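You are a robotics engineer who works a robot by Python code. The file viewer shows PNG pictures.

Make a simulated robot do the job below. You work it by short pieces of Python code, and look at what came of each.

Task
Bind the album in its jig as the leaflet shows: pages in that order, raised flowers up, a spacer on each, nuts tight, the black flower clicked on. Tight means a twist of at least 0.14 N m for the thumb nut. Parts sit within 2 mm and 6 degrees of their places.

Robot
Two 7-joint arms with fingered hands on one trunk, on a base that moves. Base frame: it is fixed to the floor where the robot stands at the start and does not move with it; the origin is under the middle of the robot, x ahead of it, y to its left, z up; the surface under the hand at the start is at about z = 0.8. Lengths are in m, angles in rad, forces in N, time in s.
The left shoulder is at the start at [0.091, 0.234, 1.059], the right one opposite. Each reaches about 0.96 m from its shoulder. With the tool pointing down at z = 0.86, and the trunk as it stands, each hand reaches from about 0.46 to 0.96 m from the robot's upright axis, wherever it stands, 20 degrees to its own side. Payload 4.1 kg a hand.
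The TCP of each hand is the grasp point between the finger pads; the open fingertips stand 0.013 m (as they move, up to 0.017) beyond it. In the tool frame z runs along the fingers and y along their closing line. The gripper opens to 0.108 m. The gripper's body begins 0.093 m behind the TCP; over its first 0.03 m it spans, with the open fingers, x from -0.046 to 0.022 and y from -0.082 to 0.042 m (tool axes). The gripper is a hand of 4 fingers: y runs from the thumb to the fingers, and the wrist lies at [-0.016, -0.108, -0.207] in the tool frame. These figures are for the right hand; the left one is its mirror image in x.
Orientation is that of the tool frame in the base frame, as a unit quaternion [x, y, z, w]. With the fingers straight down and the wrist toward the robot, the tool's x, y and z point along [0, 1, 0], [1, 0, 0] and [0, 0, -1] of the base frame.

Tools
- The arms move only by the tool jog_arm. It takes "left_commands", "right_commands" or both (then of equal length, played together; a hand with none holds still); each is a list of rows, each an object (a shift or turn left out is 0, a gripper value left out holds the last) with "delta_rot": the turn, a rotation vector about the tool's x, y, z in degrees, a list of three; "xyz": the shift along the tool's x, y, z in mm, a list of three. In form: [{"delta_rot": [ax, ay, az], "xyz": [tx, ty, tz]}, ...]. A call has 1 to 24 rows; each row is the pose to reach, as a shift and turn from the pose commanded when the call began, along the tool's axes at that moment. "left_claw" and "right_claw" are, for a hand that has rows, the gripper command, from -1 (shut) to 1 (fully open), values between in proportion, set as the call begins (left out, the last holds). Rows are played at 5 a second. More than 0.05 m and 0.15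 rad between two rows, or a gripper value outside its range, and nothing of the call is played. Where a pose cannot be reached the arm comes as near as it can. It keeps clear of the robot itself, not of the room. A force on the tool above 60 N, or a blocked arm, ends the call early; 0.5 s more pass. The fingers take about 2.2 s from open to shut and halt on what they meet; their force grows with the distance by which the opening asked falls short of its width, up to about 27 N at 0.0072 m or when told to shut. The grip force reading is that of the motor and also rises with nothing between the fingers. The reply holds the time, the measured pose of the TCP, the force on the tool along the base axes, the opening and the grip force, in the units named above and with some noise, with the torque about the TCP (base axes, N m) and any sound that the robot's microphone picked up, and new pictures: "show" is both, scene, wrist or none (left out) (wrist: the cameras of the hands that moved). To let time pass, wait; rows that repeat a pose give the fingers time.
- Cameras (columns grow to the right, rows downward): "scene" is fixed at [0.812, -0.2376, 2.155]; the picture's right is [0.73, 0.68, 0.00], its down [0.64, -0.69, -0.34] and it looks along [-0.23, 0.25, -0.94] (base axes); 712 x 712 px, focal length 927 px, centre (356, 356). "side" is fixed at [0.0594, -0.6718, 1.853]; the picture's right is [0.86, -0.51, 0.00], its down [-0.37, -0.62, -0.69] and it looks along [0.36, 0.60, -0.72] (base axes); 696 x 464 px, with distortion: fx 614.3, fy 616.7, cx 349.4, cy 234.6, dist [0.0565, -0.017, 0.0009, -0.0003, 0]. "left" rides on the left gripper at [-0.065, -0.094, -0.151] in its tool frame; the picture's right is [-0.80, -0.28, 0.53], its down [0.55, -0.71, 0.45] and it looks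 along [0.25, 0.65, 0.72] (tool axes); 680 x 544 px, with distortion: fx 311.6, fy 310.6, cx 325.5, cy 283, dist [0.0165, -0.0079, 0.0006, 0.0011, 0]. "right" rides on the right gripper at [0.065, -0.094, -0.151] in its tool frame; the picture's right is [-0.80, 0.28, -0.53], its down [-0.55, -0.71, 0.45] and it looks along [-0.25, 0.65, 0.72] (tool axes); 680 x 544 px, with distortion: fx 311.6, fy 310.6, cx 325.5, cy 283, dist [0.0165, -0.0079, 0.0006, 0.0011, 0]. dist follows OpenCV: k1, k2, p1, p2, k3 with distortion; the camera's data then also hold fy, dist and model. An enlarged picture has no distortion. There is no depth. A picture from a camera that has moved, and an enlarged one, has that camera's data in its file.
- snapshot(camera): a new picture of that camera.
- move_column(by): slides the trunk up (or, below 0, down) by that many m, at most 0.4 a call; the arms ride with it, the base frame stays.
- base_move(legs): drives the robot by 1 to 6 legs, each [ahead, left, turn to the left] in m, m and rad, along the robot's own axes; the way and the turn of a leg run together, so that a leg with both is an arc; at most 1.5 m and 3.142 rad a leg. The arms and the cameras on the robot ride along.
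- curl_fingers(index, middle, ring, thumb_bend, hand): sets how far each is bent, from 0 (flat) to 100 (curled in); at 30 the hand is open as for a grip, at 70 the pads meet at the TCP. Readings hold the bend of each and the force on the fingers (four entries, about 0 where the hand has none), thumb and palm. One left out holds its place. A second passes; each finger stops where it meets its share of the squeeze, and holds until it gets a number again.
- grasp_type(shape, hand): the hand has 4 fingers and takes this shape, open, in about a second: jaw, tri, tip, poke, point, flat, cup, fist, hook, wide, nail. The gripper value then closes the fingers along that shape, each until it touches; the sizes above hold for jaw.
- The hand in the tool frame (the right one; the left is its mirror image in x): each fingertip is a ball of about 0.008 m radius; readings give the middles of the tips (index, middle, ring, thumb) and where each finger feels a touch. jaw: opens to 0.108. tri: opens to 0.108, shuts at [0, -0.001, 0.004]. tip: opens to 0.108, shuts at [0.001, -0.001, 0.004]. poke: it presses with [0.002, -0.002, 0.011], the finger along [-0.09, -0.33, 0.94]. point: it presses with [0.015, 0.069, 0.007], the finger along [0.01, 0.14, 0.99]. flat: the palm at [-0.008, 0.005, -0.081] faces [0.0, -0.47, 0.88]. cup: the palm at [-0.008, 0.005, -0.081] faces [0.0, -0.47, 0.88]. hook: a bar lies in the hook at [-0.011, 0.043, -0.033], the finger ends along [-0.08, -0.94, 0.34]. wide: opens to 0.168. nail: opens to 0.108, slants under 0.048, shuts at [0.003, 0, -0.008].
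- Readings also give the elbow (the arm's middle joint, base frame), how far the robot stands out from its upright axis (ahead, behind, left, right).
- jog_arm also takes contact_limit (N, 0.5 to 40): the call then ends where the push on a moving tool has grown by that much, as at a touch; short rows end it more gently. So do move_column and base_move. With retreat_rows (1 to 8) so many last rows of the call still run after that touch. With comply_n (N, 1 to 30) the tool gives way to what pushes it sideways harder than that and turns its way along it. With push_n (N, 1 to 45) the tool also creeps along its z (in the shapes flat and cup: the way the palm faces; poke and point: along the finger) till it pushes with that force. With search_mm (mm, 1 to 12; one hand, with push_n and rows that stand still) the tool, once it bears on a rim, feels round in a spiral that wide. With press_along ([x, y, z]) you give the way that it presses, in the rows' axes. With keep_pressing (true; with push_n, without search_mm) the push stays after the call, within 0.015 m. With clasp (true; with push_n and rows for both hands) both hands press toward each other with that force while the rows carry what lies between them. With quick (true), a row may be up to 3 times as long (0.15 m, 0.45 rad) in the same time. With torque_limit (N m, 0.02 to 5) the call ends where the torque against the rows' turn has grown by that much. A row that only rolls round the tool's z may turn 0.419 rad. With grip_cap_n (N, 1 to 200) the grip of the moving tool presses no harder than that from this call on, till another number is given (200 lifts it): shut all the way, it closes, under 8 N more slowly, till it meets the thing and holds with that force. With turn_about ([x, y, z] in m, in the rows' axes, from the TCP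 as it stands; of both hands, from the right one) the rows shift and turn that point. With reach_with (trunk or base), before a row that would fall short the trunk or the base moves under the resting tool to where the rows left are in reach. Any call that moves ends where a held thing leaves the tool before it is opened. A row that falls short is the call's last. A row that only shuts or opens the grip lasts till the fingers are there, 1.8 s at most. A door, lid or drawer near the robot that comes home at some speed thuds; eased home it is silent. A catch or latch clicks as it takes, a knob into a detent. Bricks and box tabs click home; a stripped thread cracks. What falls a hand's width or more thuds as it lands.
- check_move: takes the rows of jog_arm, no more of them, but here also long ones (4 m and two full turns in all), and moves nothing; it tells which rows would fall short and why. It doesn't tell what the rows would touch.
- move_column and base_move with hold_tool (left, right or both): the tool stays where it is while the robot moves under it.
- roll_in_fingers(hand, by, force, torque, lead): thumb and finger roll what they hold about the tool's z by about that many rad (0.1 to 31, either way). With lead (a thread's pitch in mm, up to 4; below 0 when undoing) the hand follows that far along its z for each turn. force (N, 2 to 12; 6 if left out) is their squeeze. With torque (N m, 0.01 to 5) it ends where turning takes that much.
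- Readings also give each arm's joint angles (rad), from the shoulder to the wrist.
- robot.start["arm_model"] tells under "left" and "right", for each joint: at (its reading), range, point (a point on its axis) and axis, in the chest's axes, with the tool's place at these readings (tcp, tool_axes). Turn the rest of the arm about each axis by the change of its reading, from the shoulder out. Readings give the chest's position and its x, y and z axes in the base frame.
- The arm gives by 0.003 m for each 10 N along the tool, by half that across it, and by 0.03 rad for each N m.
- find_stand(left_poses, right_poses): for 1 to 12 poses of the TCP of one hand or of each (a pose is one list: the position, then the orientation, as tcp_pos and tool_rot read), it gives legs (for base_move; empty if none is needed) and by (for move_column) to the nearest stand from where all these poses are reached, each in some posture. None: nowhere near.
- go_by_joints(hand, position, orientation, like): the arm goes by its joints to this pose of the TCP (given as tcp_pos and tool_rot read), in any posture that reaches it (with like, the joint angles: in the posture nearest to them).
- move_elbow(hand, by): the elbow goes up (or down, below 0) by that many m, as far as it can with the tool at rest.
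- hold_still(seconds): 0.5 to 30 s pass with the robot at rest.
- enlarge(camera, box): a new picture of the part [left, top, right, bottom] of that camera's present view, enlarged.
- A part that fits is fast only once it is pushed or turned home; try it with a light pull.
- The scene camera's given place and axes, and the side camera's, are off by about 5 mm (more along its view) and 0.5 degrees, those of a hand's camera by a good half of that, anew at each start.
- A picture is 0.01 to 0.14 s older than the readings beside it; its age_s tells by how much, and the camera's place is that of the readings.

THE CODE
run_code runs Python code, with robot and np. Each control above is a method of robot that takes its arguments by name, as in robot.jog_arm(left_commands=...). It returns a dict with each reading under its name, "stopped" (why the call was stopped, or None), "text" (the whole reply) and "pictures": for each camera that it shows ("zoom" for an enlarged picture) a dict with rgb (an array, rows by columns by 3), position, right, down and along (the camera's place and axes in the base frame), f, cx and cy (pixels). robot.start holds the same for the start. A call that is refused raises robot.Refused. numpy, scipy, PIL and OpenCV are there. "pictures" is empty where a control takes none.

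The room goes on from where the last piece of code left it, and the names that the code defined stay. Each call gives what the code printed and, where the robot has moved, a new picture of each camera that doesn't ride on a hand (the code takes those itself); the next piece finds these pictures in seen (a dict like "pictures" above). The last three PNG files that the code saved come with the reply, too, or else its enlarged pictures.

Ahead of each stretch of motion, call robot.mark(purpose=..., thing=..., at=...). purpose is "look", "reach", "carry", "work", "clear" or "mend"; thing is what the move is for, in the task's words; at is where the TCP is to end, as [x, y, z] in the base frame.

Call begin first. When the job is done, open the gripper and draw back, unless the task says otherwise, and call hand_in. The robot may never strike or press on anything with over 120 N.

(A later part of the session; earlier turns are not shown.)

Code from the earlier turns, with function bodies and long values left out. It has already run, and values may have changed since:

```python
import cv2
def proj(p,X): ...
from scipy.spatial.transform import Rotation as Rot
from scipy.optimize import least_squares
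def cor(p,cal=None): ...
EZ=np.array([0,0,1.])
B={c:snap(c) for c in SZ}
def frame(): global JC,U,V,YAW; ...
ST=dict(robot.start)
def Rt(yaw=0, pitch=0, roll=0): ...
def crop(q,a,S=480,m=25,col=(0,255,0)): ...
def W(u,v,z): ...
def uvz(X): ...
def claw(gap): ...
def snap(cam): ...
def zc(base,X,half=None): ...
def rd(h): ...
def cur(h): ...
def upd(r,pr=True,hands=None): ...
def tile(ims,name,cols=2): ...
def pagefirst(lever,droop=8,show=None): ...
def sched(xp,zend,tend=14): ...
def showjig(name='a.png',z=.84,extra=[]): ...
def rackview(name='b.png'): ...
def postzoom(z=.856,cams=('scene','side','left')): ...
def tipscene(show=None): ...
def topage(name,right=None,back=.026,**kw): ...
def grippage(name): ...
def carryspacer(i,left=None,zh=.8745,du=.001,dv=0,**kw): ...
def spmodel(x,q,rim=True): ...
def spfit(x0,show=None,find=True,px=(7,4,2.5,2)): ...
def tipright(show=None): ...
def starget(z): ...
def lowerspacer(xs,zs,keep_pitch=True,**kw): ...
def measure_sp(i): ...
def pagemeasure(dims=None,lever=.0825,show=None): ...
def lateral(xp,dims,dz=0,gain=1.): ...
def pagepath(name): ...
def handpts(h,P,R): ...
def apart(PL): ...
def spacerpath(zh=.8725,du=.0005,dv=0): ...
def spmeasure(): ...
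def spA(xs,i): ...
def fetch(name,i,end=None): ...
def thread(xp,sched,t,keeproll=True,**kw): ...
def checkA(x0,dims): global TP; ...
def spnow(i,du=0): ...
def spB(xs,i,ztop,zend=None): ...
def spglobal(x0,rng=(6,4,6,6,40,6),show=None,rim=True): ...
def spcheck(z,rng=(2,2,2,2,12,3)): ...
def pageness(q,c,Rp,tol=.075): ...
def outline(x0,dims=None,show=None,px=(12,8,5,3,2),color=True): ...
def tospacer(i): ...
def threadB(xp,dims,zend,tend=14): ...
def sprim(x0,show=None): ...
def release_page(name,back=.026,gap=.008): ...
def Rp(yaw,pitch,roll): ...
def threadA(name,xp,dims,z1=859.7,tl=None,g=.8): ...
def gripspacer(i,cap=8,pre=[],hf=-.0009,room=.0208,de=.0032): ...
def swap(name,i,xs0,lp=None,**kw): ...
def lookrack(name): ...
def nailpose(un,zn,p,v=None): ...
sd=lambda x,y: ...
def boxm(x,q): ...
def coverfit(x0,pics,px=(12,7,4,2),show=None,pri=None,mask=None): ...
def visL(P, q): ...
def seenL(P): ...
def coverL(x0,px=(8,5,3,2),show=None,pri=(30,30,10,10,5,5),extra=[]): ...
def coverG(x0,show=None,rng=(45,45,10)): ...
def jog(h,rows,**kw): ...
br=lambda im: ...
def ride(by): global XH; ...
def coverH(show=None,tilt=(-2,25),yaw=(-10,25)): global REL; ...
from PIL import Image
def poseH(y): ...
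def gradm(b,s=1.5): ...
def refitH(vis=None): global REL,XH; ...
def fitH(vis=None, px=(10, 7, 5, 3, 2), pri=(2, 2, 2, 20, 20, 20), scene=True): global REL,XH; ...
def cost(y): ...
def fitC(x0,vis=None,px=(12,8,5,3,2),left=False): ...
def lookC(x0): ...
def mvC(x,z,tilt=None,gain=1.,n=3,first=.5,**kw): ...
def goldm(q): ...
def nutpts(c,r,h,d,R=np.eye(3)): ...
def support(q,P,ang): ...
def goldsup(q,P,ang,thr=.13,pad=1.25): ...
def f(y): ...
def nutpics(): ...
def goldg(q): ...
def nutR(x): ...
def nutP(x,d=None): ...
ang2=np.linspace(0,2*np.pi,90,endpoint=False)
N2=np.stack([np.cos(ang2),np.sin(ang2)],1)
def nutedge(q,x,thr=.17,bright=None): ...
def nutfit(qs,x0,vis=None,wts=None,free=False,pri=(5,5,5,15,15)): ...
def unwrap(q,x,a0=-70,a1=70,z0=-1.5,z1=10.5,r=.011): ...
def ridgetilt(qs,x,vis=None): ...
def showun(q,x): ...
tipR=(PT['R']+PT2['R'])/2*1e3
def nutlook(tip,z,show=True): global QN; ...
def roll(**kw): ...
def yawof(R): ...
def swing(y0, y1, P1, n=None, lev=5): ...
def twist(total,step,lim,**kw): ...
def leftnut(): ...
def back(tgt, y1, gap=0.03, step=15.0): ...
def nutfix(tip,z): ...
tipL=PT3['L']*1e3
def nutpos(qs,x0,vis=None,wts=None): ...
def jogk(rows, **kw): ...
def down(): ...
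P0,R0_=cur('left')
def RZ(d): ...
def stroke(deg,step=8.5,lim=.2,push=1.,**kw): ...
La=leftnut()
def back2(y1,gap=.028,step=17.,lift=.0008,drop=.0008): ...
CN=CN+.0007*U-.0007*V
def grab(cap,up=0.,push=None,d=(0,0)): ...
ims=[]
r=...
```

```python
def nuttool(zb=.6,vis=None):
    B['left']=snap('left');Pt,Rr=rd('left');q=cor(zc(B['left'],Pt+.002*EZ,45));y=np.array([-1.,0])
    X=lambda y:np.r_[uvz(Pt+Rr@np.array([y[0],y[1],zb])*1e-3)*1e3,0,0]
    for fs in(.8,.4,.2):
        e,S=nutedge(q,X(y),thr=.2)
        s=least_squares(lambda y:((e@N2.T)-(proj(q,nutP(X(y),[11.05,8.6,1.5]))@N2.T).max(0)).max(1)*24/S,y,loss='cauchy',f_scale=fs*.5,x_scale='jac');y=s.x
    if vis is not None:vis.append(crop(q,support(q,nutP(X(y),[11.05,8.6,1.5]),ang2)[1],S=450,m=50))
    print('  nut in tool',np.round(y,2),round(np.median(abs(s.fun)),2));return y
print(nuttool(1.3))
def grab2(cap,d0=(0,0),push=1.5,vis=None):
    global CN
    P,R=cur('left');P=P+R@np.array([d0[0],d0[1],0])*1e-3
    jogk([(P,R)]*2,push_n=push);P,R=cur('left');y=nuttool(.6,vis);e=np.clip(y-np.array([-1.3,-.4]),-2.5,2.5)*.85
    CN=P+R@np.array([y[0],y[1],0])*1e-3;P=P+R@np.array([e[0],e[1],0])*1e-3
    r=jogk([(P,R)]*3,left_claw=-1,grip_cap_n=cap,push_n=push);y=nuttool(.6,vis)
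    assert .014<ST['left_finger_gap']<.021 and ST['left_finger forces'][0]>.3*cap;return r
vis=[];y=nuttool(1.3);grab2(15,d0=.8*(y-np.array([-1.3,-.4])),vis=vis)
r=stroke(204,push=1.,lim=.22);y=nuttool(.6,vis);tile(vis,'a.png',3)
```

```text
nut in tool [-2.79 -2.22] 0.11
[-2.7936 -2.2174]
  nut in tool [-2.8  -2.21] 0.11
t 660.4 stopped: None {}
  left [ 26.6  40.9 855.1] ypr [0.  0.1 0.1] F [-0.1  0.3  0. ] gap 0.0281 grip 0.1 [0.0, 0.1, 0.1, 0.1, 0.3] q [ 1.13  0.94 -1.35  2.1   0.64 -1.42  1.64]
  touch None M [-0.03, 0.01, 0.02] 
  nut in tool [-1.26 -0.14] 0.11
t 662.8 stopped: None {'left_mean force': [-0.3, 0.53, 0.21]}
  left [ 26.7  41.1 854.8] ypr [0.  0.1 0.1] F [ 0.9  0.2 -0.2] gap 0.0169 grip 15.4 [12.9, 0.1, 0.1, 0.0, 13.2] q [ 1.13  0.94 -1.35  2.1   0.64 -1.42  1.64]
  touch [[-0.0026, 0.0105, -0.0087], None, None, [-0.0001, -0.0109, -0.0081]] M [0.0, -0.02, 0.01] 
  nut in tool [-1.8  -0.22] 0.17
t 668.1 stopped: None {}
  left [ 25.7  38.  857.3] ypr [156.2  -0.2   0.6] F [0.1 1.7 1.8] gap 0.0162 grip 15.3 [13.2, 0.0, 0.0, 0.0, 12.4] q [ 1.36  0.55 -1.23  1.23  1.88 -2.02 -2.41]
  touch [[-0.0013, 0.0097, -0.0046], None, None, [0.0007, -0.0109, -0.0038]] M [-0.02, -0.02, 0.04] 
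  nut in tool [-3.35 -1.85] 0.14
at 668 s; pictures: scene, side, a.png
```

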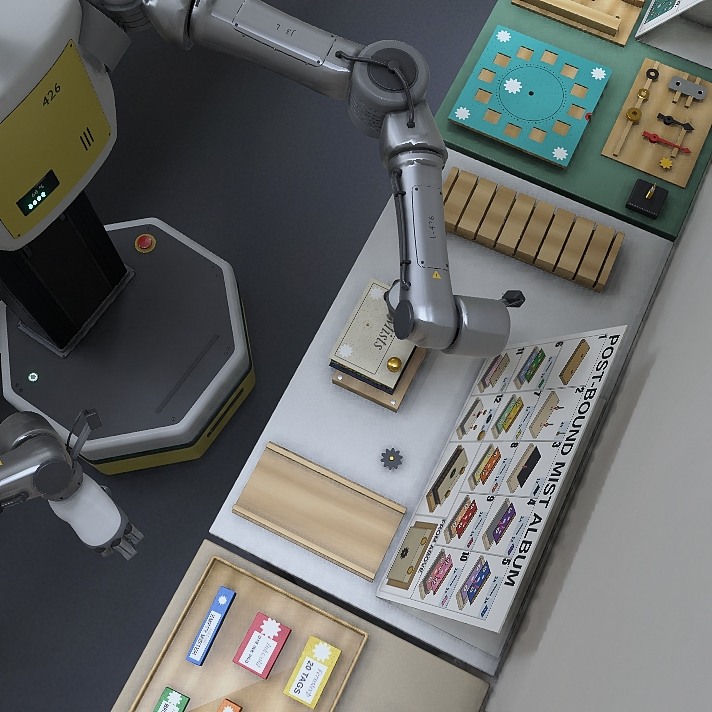

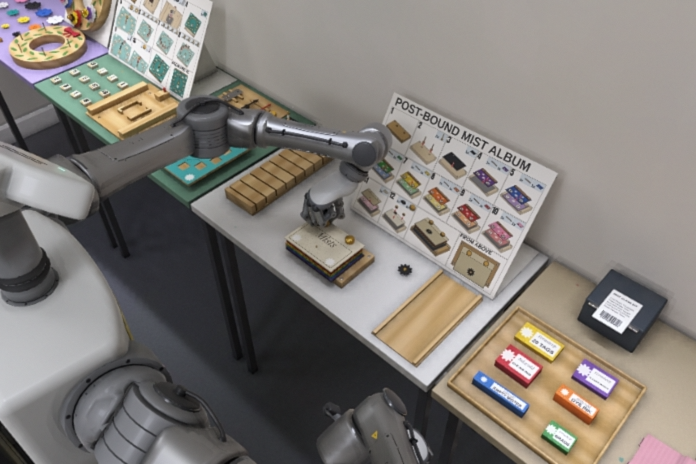

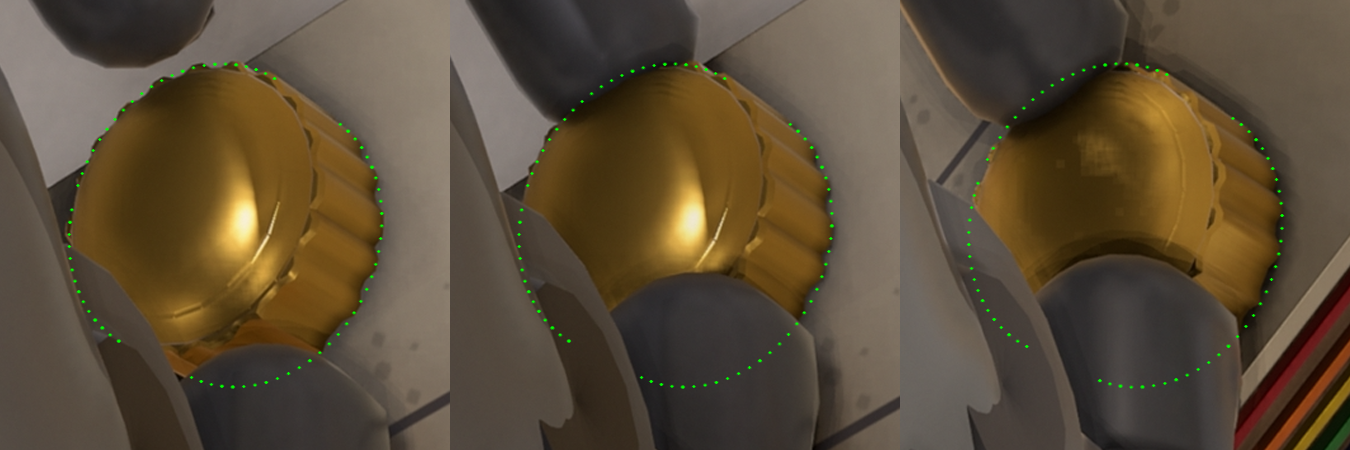

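```python
r=back2(0,drop=.002,lift=.0005);x1=nutlook(tipL,854.8)
vis=[];y=nuttool(1.3);grab2(15,d0=.7*(y-np.array([-1.3,-.4])),vis=vis,push=2.5)
M0=ST['left_moment'][2]
r=stroke(102,step=6,push=3.,lim=.22);y=nuttool(.6,vis);tile(vis,'a.png',3)
```

```text
t 672.6 stopped: None {}
  left [ 26.1  42.1 853.6] ypr [ 0.2  0.  -0.4] F [0.1 1.1 0.3] gap 0.0291 grip 0.1 [0.1, 0.0, 0.0, 0.0, 0.0] q [ 1.2   0.96 -1.44  2.1   0.65 -1.36  1.7 ]
  touch None M [-0.02, 0.02, 0.02] 
  nut [ 25.72  39.98 854.75] 0.072
  nut [ 25.66  40.18 854.44] 0.107
  nut in tool [-0.99 -0.1 ] 0.11
t 673.5 stopped: None {}
  left [ 26.2  41.  854.3] ypr [ 0.2  0.  -0.3] F [-0.6 -0.   1.8] gap 0.0289 grip 0.1 [0.0, 0.0, 0.0, 0.0, 0.1] q [ 1.19  0.96 -1.44  2.1   0.65 -1.36  1.7 ]
  touch None M [-0.03, 0.05, -0.01] 
  nut in tool [-1.23 -0.56] 0.11
t 677.1 stopped: None {'left_mean force': [1.51, 1.71, 3.12]}
  left [ 27.4  41.1 855.1] ypr [ 0.1  0.3 -0.4] F [2.  0.3 4.5] gap 0.0149 grip 14.9 [1.4, 0.0, 0.0, 0.0, 13.8] q [ 1.19  0.96 -1.44  2.1   0.64 -1.36  1.7 ]
  touch [[-0.0045, 0.0097, -0.0062], None, None, [0.0004, -0.0117, -0.0084]] M [0.05, -0.12, 0.05] 
  nut in tool [-1.85 -1.75] 0.13
Traceback (most recent call last):
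  File "code233", line 2, in <module>
    vis=[];y=nuttool(1.3);grab2(15,d0=.7*(y-np.array([-1.3,-.4])),vis=vis,push=2.5)
                          ~~~~~^^^^^^^^^^^^^^^^^^^^^^^^^^^^^^^^^^^^^^^^^^^^^^^^^^^^
  File "code232", line 16, in grab2
    assert .014<ST['left_finger_gap']<.021 and ST['left_finger forces'][0]>.3*cap;return r
           ^^^^^^^^^^^^^^^^^^^^^^^^^^^^^^^^^^^^^^^^^^^^^^^^^^^^^^^^^^^^^^^^^^^^^^
AssertionError
at 677 s; pictures: scene, side, b.png
```

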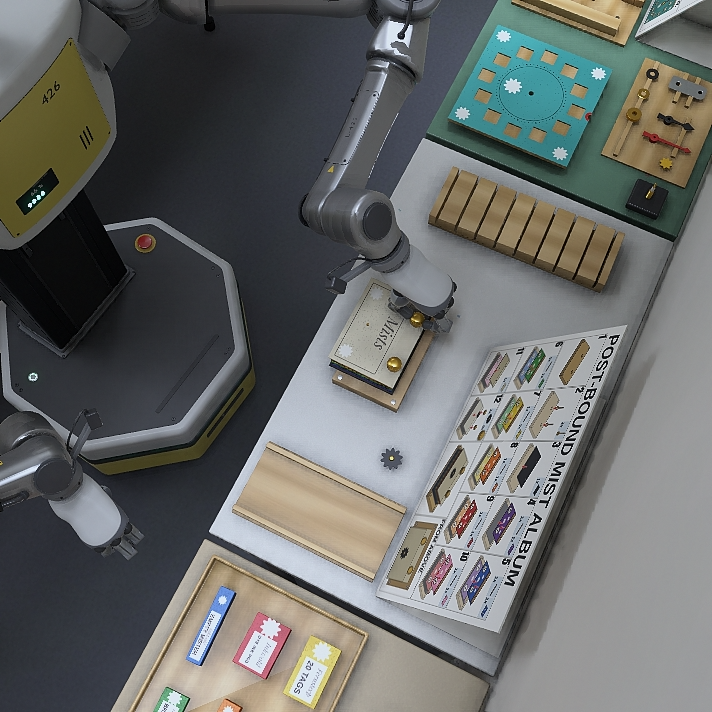

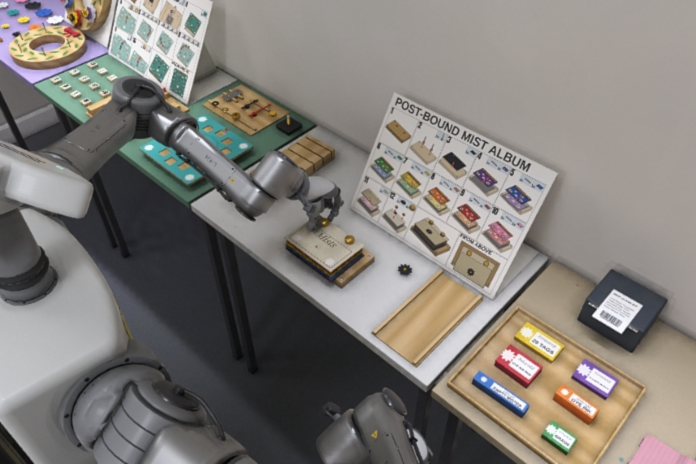

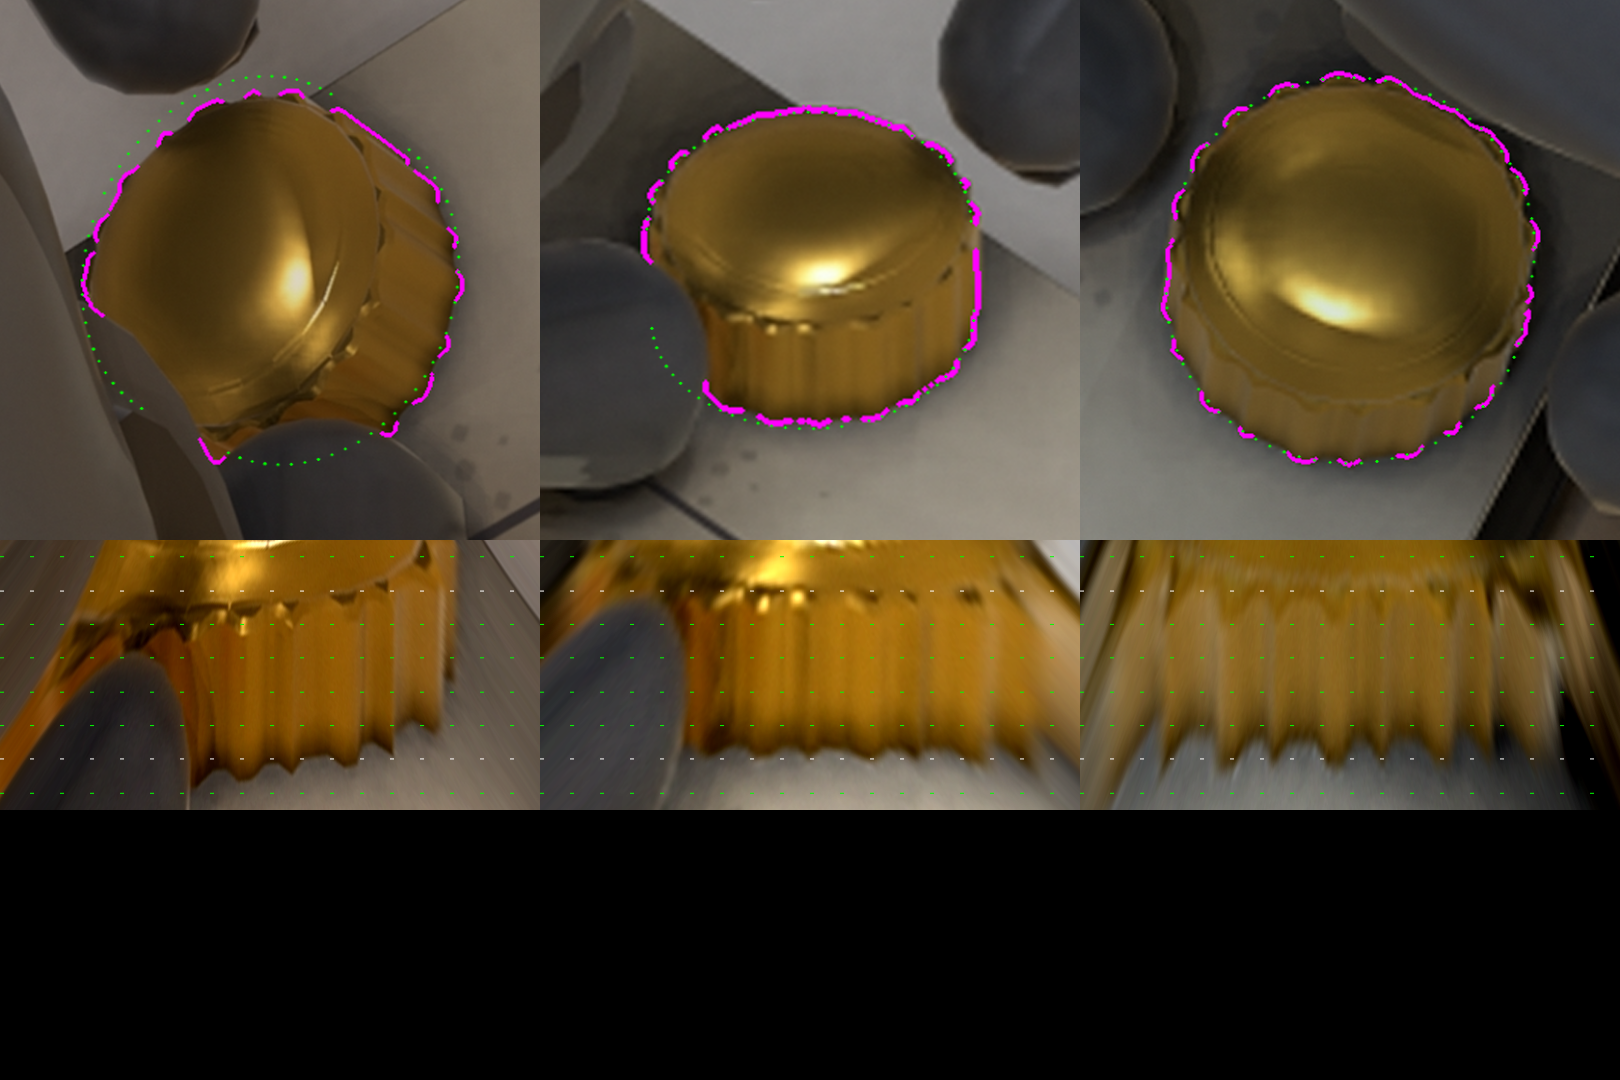

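```python
QN=nutpics();tile([cv2.resize(q['rgb'],(int(500*q['rgb'].shape[1]/q['rgb'].shape[0]),500)) for q in QN],'a.png',3);print(ST['left_fingertips'])
```

```text
[[-0.003, 0.015, -0.0061], [0.0091, -0.0032, -0.0621], [0.0265, -0.0058, -0.0704], [-0.0008, -0.0188, -0.0093]]
at 677 s; pictures: a.png
```

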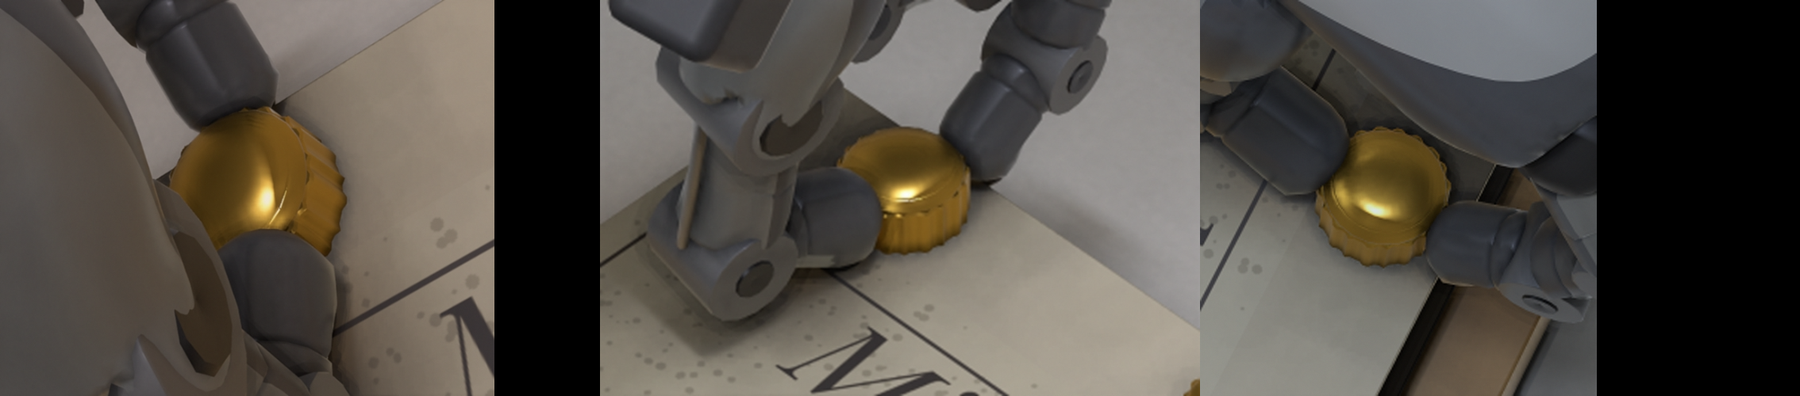

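```python
vis=[];y=nuttool(.6,vis)
r=stroke(96,step=6,push=2.5,lim=.2);y=nuttool(.6,vis);tile(vis,'a.png',3)
```

```text
nut in tool [-1.86 -1.75] 0.13
t 679.7 stopped: stopped in row 5 (left hand): the torque grew by the amount asked; the commanded pose is now the measured one {'stopped in row 5 (left hand)': 'the torque grew by the amount asked; the commanded pose is now the measured one'}
  left [ 28.4  43.8 854.2] ypr [-25.7   0.6   0.4] F [ 0.5  3.1 -0.1] gap 0.0139 grip 15.1 [2.1, 0.0, 0.0, 0.0, 14.2] q [ 1.18  1.06 -1.45  2.08  0.68 -1.    1.26]
  touch [[-0.0025, 0.009, -0.0062], None, None, [-0.0009, -0.0124, -0.0092]] M [-0.02, -0.1, 0.12] 
  nut in tool [-5.41 -1.55] 0.16
at 680 s; pictures: scene, side, a.png
```

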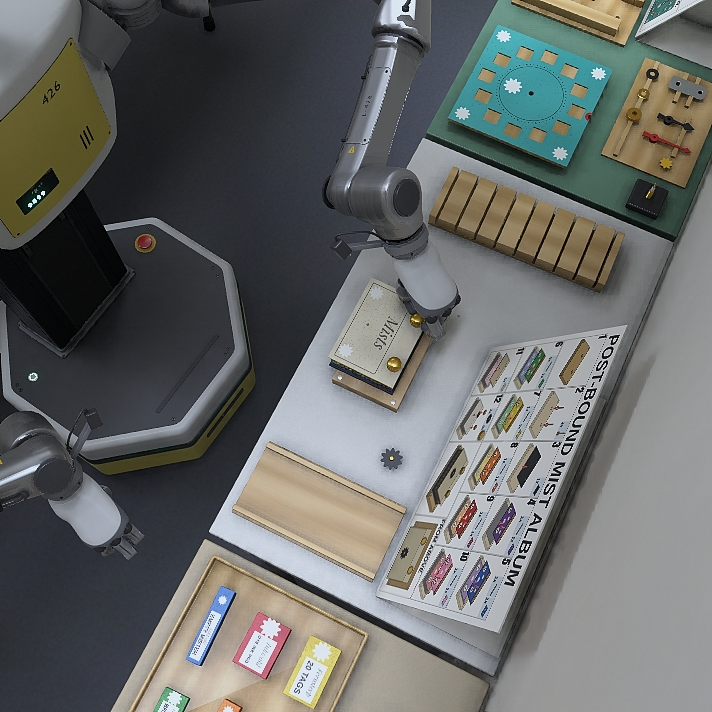

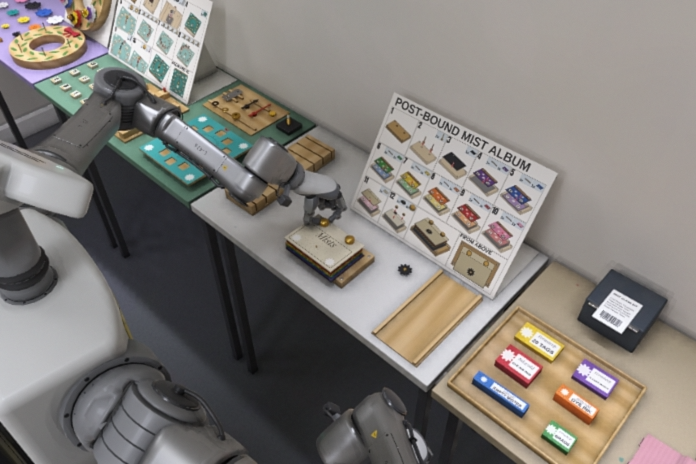

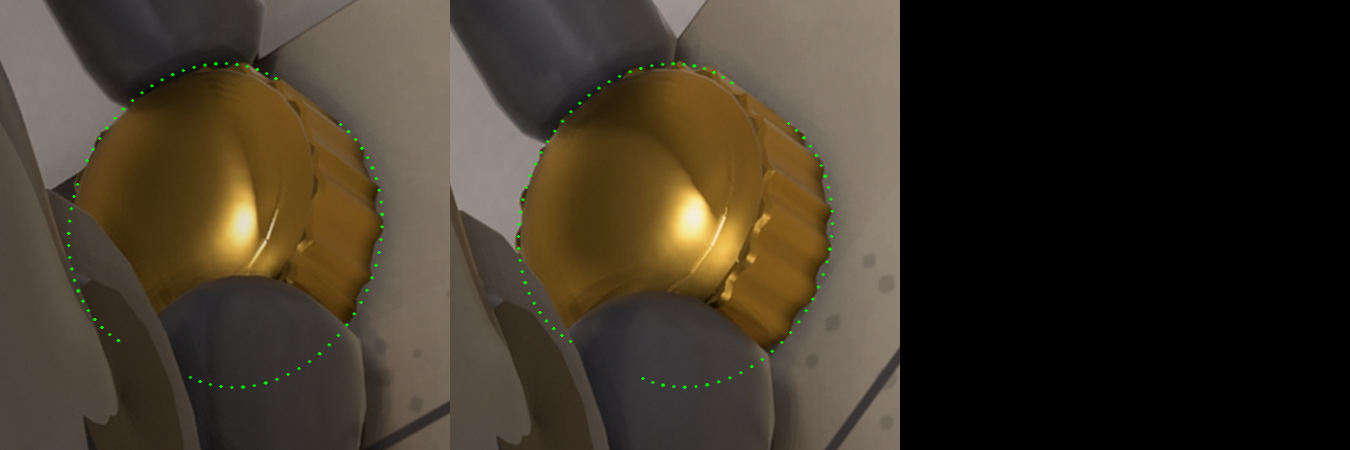

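```python
robot.mark(purpose='mend',thing='thumb nut',at=[float(x) for x in W(.026,.0402,.8555)])
P0,R0_=cur('left');CN=P0+R0_@np.array([-.0054,-.0015,0])
def regrip(y1,gap=.028,lift=.002):
    P0,R0=cur('left');y0=yawof(R0);y0=y0-360 if y0>60 else y0
    tgt=CN-Rt(y1)@np.array([-.0013,-.0004,0]);tgt[2]=P0[2]+lift;n=max(2,int(np.ceil(abs(y1-y0)/7.5)))
    rows=[(P0+lift*.5*EZ,R0)]+[(P0+(tgt-P0)*min(1,(i+1)/2),Rt(y0+(y1-y0)*(i+1)/n)) for i in range(n)]
    return jogk(rows,left_claw=claw(gap))
regrip(-58)
robot.mark(purpose='work',thing='thumb nut',at=[float(x) for x in W(.026,.0402,.8555)])
vis=[];y=nuttool(1.8);grab2(15,d0=.7*(y-np.array([-1.3,-.4])),vis=vis,push=2.)
r=stroke(72,step=6,push=2.5,lim=.2);y=nuttool(.6,vis);tile(vis,'a.png',3)
```

```text
t 681.4 stopped: None {}
  left [ 27.3  39.2 858. ] ypr [-58.4  -0.1   0.2] F [0.1 0.9 0.1] gap 0.0288 grip 0.1 [0.1, 0.0, 0.0, 0.0, 0.0] q [ 1.33  1.11 -1.58  1.99  1.16 -0.59  0.48]
  touch None M [0.0, 0.01, 0.02] 
  nut in tool [-1.63 -3.38] 0.13
t 682.1 stopped: None {}
  left [ 26.1  39.5 857.3] ypr [-58.2  -0.    0. ] F [0.3 0.  1.1] gap 0.0287 grip 0.1 [0.0, 0.1, 0.0, 0.0, 0.0] q [ 1.33  1.12 -1.58  1.99  1.16 -0.59  0.48]
  touch None M [0.04, -0.01, -0.02] 
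  nut in tool [-1.85 -0.98] 0.12
t 684.4 stopped: None {'left_mean force': [1.39, 0.73, 2.55]}
  left [ 26.5  40.9 856.9] ypr [-58.2  -0.    0. ] F [1.5 0.3 2.5] gap 0.0181 grip 14.6 [12.7, 0.1, 0.0, 0.1, 12.2] q [ 1.33  1.12 -1.57  2.    1.15 -0.59  0.48]
  touch [[-0.0017, 0.0105, -0.007], None, None, [-0.002, -0.0092, -0.0068]] M [0.0, 0.04, -0.01] 
  nut in tool [-1.33 -0.42] 0.17
t 687.3 stopped: None {}
  left [ 24.5  39.9 856.1] ypr [-130.3    0.2    0.4] F [2.5 2.7 1.7] gap 0.017 grip 15.2 [11.3, 0.1, 0.1, 0.0, 14.6] q [ 1.3   0.85 -1.25  1.43  2.16 -1.34 -1.41]
  touch [[-0.0021, 0.0098, -0.0068], None, None, [0.001, -0.0109, -0.0053]] M [0.01, -0.01, 0.06] 
  nut in tool [-0.71 -1.8 ] 0.14
at 687 s; pictures: scene, side, a.png
```

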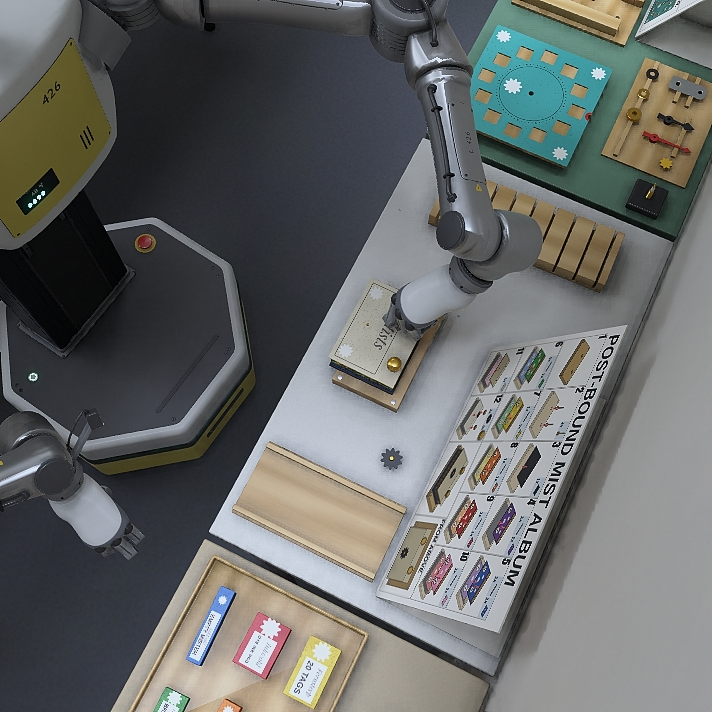

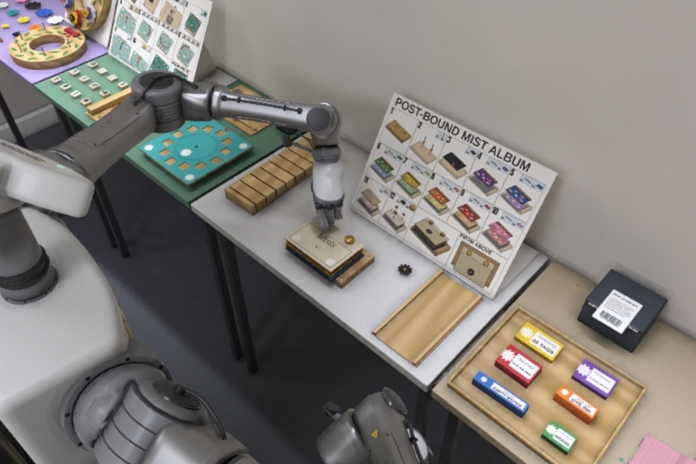

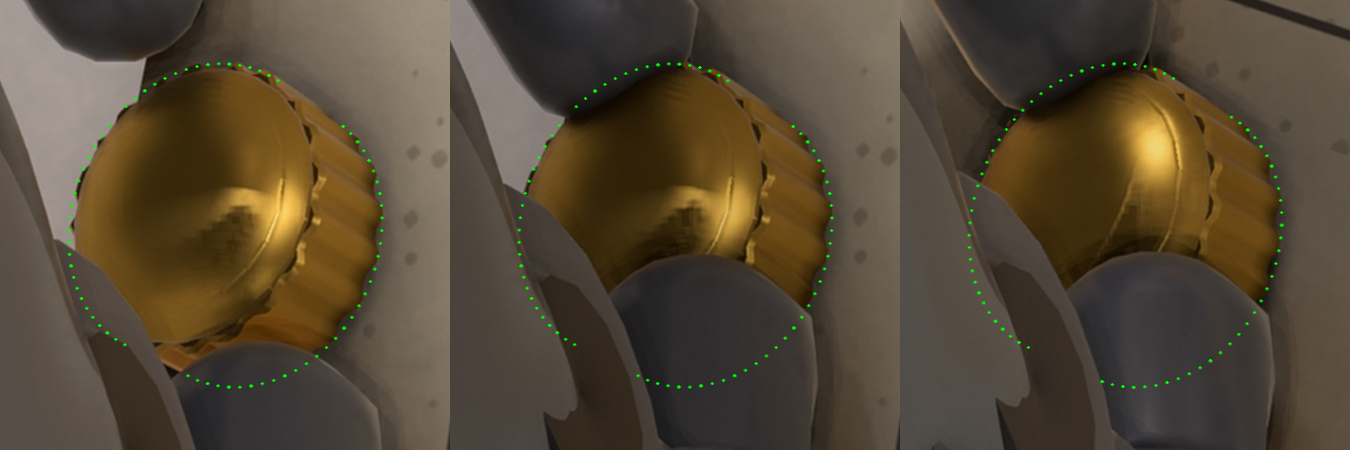

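```python
r=stroke(84,step=6,push=2.5,lim=.16);y=nuttool(.6,vis);tile(vis[-2:],'a.png',2)
```

```text
t 690.6 stopped: None {}
  left [ 23.7  39.7 857.1] ypr [145.8   0.3   0.5] F [6.6 2.5 3.7] gap 0.0169 grip 15.1 [10.8, 0.1, 0.1, 0.0, 15.1] q [ 1.39  0.55 -1.3   1.27  1.85 -2.03 -2.55]
  touch [[-0.0024, 0.009, -0.0059], None, None, [0.0002, -0.0114, -0.0038]] M [-0.04, 0.01, 0.14] 
  nut in tool [-3.72 -2.91] 0.14
at 691 s; pictures: scene, side, a.png
```

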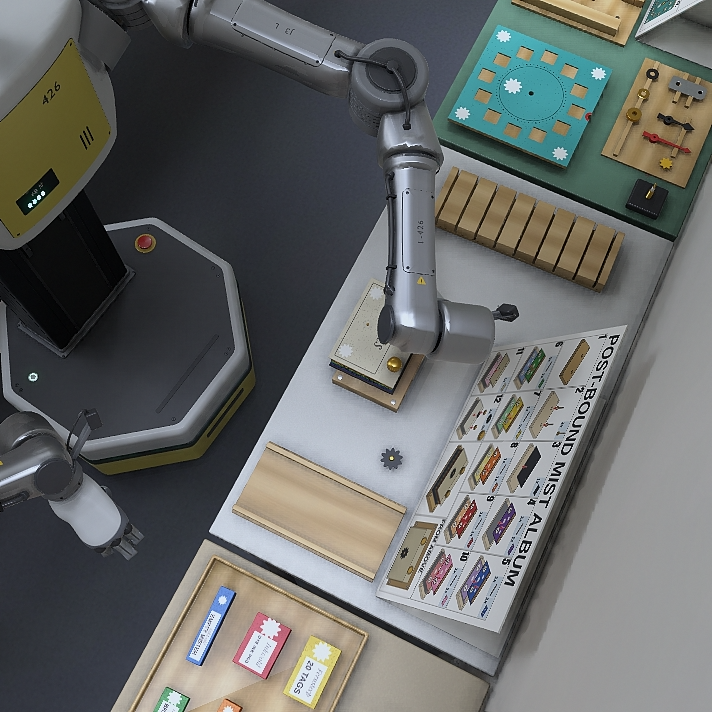

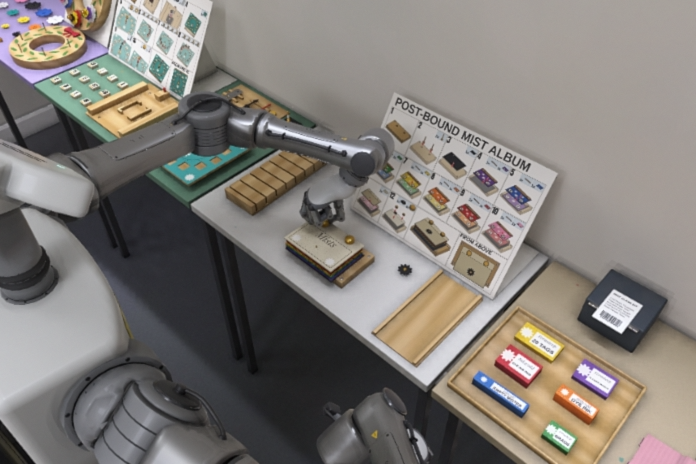

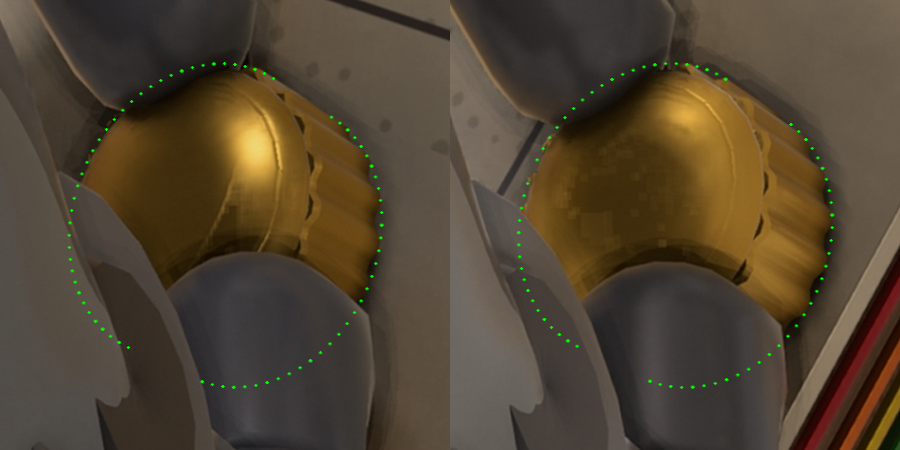

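```python
r=back2(-52,lift=.0012,drop=.0005)
vis=[];y=nuttool(1.8);grab2(16,d0=.7*(y-np.array([-1.3,-.4])),vis=vis,push=2.);M0=ST['left_moment'][2]
r=stroke(80,step=5,push=3,lim=.22);y=nuttool(.6,vis);tile(vis,'a.png',3)
```

```text
t 695.1 stopped: None {}
  left [ 23.8  41.2 855.4] ypr [-52.3  -0.1  -0.5] F [-0.   0.3  0.8] gap 0.0298 grip 0.1 [0.0, 0.0, 0.0, 0.1, 0.0] q [ 1.28  1.12 -1.53  2.02  1.03 -0.65  0.66]
  touch None M [-0.02, 0.01, -0.02] 
  nut in tool [-0.12  1.67] 0.15
t 696.0 stopped: None {}
  left [ 26.5  41.2 854.3] ypr [-52.5   0.   -0.4] F [-0.1  0.8 -0.7] gap 0.0298 grip 0.0 [0.1, 0.0, 0.0, 0.0, 0.0] q [ 1.28  1.11 -1.53  2.01  1.03 -0.65  0.65]
  touch None M [-0.02, -0.01, 0.03] 
  nut in tool [-1.82 -0.42] 0.13
t 697.3 stopped: None {'left_mean force': [0.95, 0.69, 2.76]}
  left [ 26.3  41.7 856.9] ypr [-52.5   0.1  -0.3] F [1.9 1.2 1. ] gap 0.0151 grip 16.1 [11.2, 0.1, 0.1, 0.0, 11.7] q [ 1.28  1.11 -1.53  2.01  1.03 -0.65  0.65]
  touch [[-0.0023, 0.0116, -0.0067], None, None, [-0.0015, -0.0104, -0.0072]] M [-0.01, 0.02, 0.0] 
  nut in tool [-2.33 -1.38] 0.21
t 701.4 stopped: stopped in row 10 (left hand): the torque grew by the amount asked; the commanded pose is now the measured one {'stopped in row 10 (left hand)': 'the torque grew by the amount asked; the commanded pose is now the measured one'}
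  left [ 24.6  41.1 856.4] ypr [-96.3   0.2  -0.4] F [-2.   4.1  1.9] gap 0.0137 grip 16.1 [12.0, 0.1, 0.0, 0.0, 18.3] q [ 1.31  1.02 -1.37  1.71  2.01 -0.87 -0.79]
  touch [[0.0016, 0.0106, -0.0031], None, None, [0.0022, -0.0113, -0.0051]] M [-0.07, -0.06, 0.13] 
  nut in tool [ 3.16 -0.77] 0.14
at 701 s; pictures: scene, side, a.png
```

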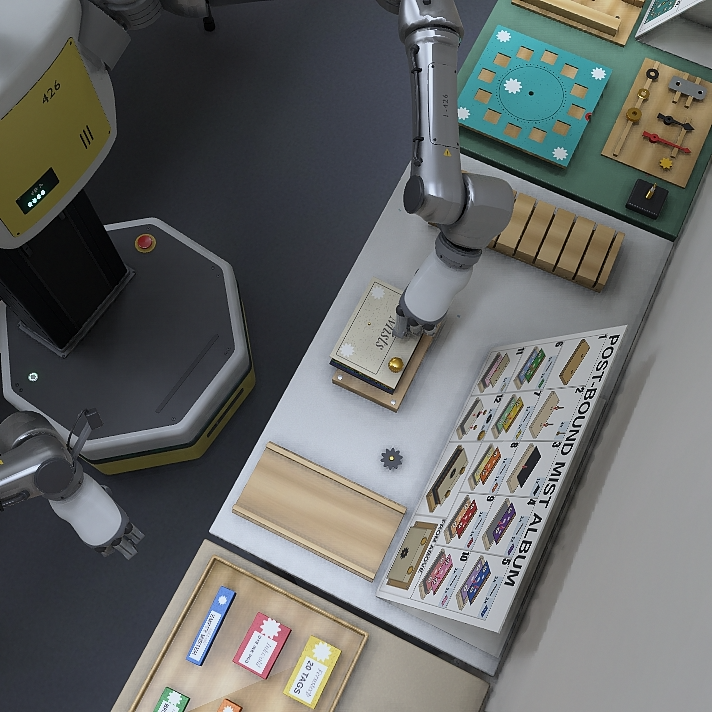

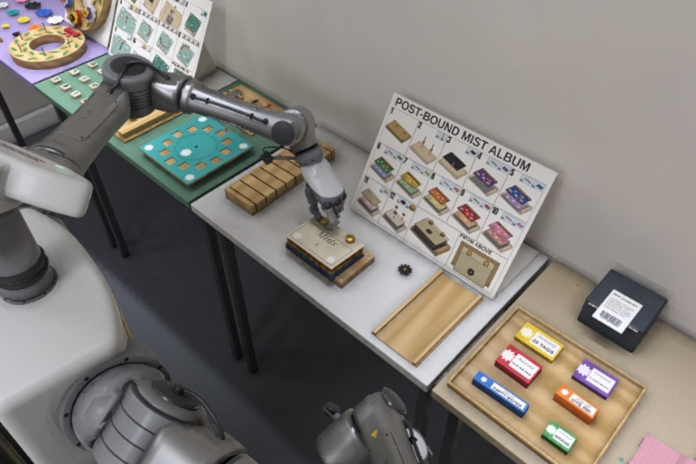

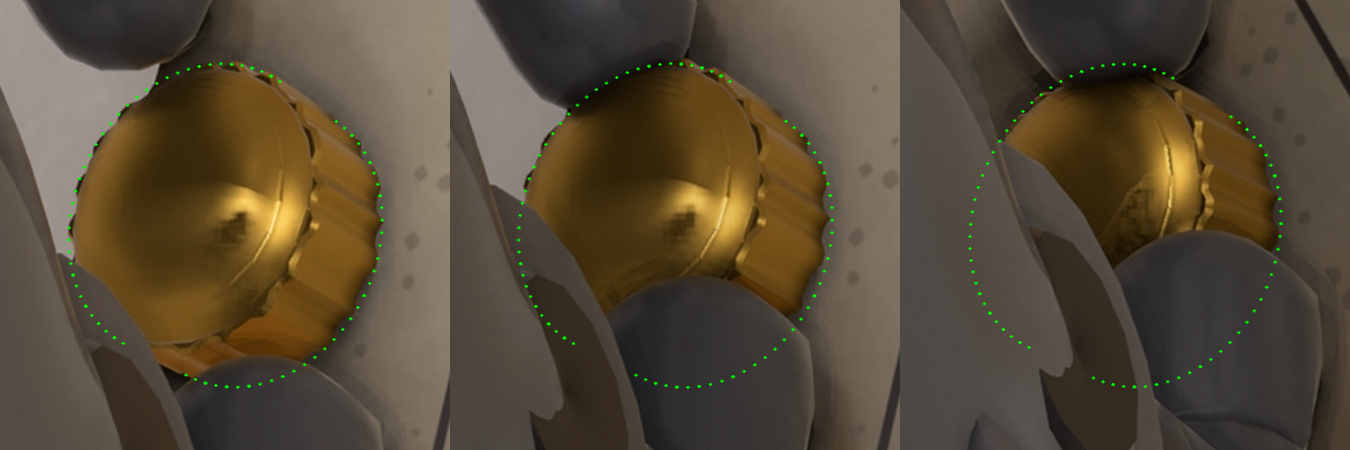

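```python
xr,qs=nutfix(tipR,854.6);XC=fitC(np.array([26.,.5,855.,-.5,1.,0]))
B['left']=snap('left');showjig('b.png');Image.fromarray(B['left']['rgb']).save('a.png')
```

```text
nut [ 27.62 -39.88 855.26] 0.081
  cover [ 27.15   0.47 855.57  -0.39   4.36   0.16] 0.19
at 701 s; pictures: b.png, a.png
```

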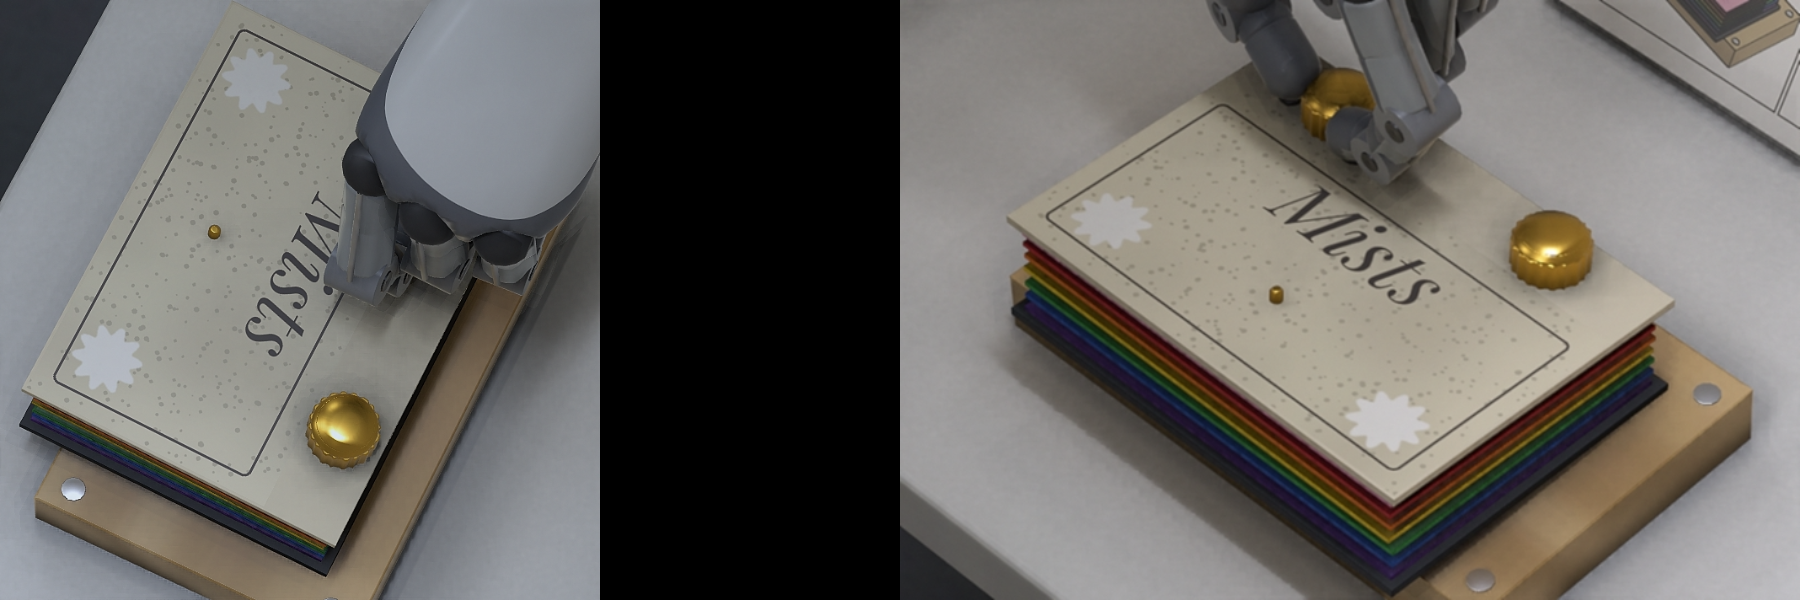

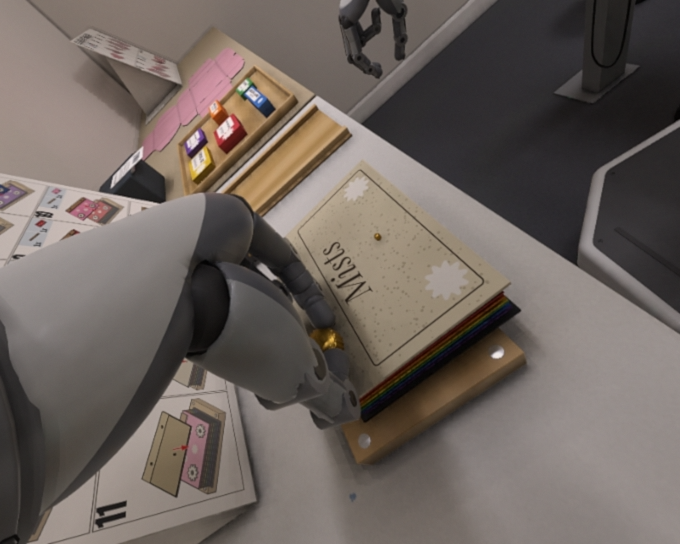

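```python
robot.mark(purpose='mend',thing='thumb nut',at=[float(x) for x in W(.026,.0402,.8575)])
P0,R0_=cur('left');CN=W(.0257,.0401,.855)
tgt=CN-Rt(-145)@np.array([-.0013,-.0004,0]);tgt[2]=P0[2]+.002;y0=yawof(R0_)
rows=[(P0,R0_),(P0+.001*EZ,R0_)]+[(P0+(tgt-P0)*min(1,(i+1)/2),Rt(y0+(-145-y0)*(i+1)/7)) for i in range(7)]
r=jogk(rows,left_claw=claw(.029))
xr,qs=nutfix(tipR,854.6);XC=fitC(np.array([26.,.5,855.,-.5,1.5,0]))
vis=[];y=nuttool(2.,vis);showjig('b.png');tile(vis,'a.png',1)
```

```text
t 705.3 stopped: None {}
  left [ 26.2  36.3 859.2] ypr [-145.3    0.    -0.1] F [-0.1  0.5 -0.1] gap 0.0295 grip 0.1 [0.1, 0.0, 0.0, 0.0, 0.0] q [ 1.32  0.76 -1.23  1.32  2.15 -1.53 -1.62]
  touch None M [-0.01, 0.0, -0.02] 
  nut [ 25.17 -39.89 854.86] 0.058
  cover [ 24.69   0.3  851.4   -0.08   1.71  -2.91] 0.41
  nut in tool [-4.41 -3.09] 0.1
at 705 s; pictures: scene, side, b.png, a.png
```

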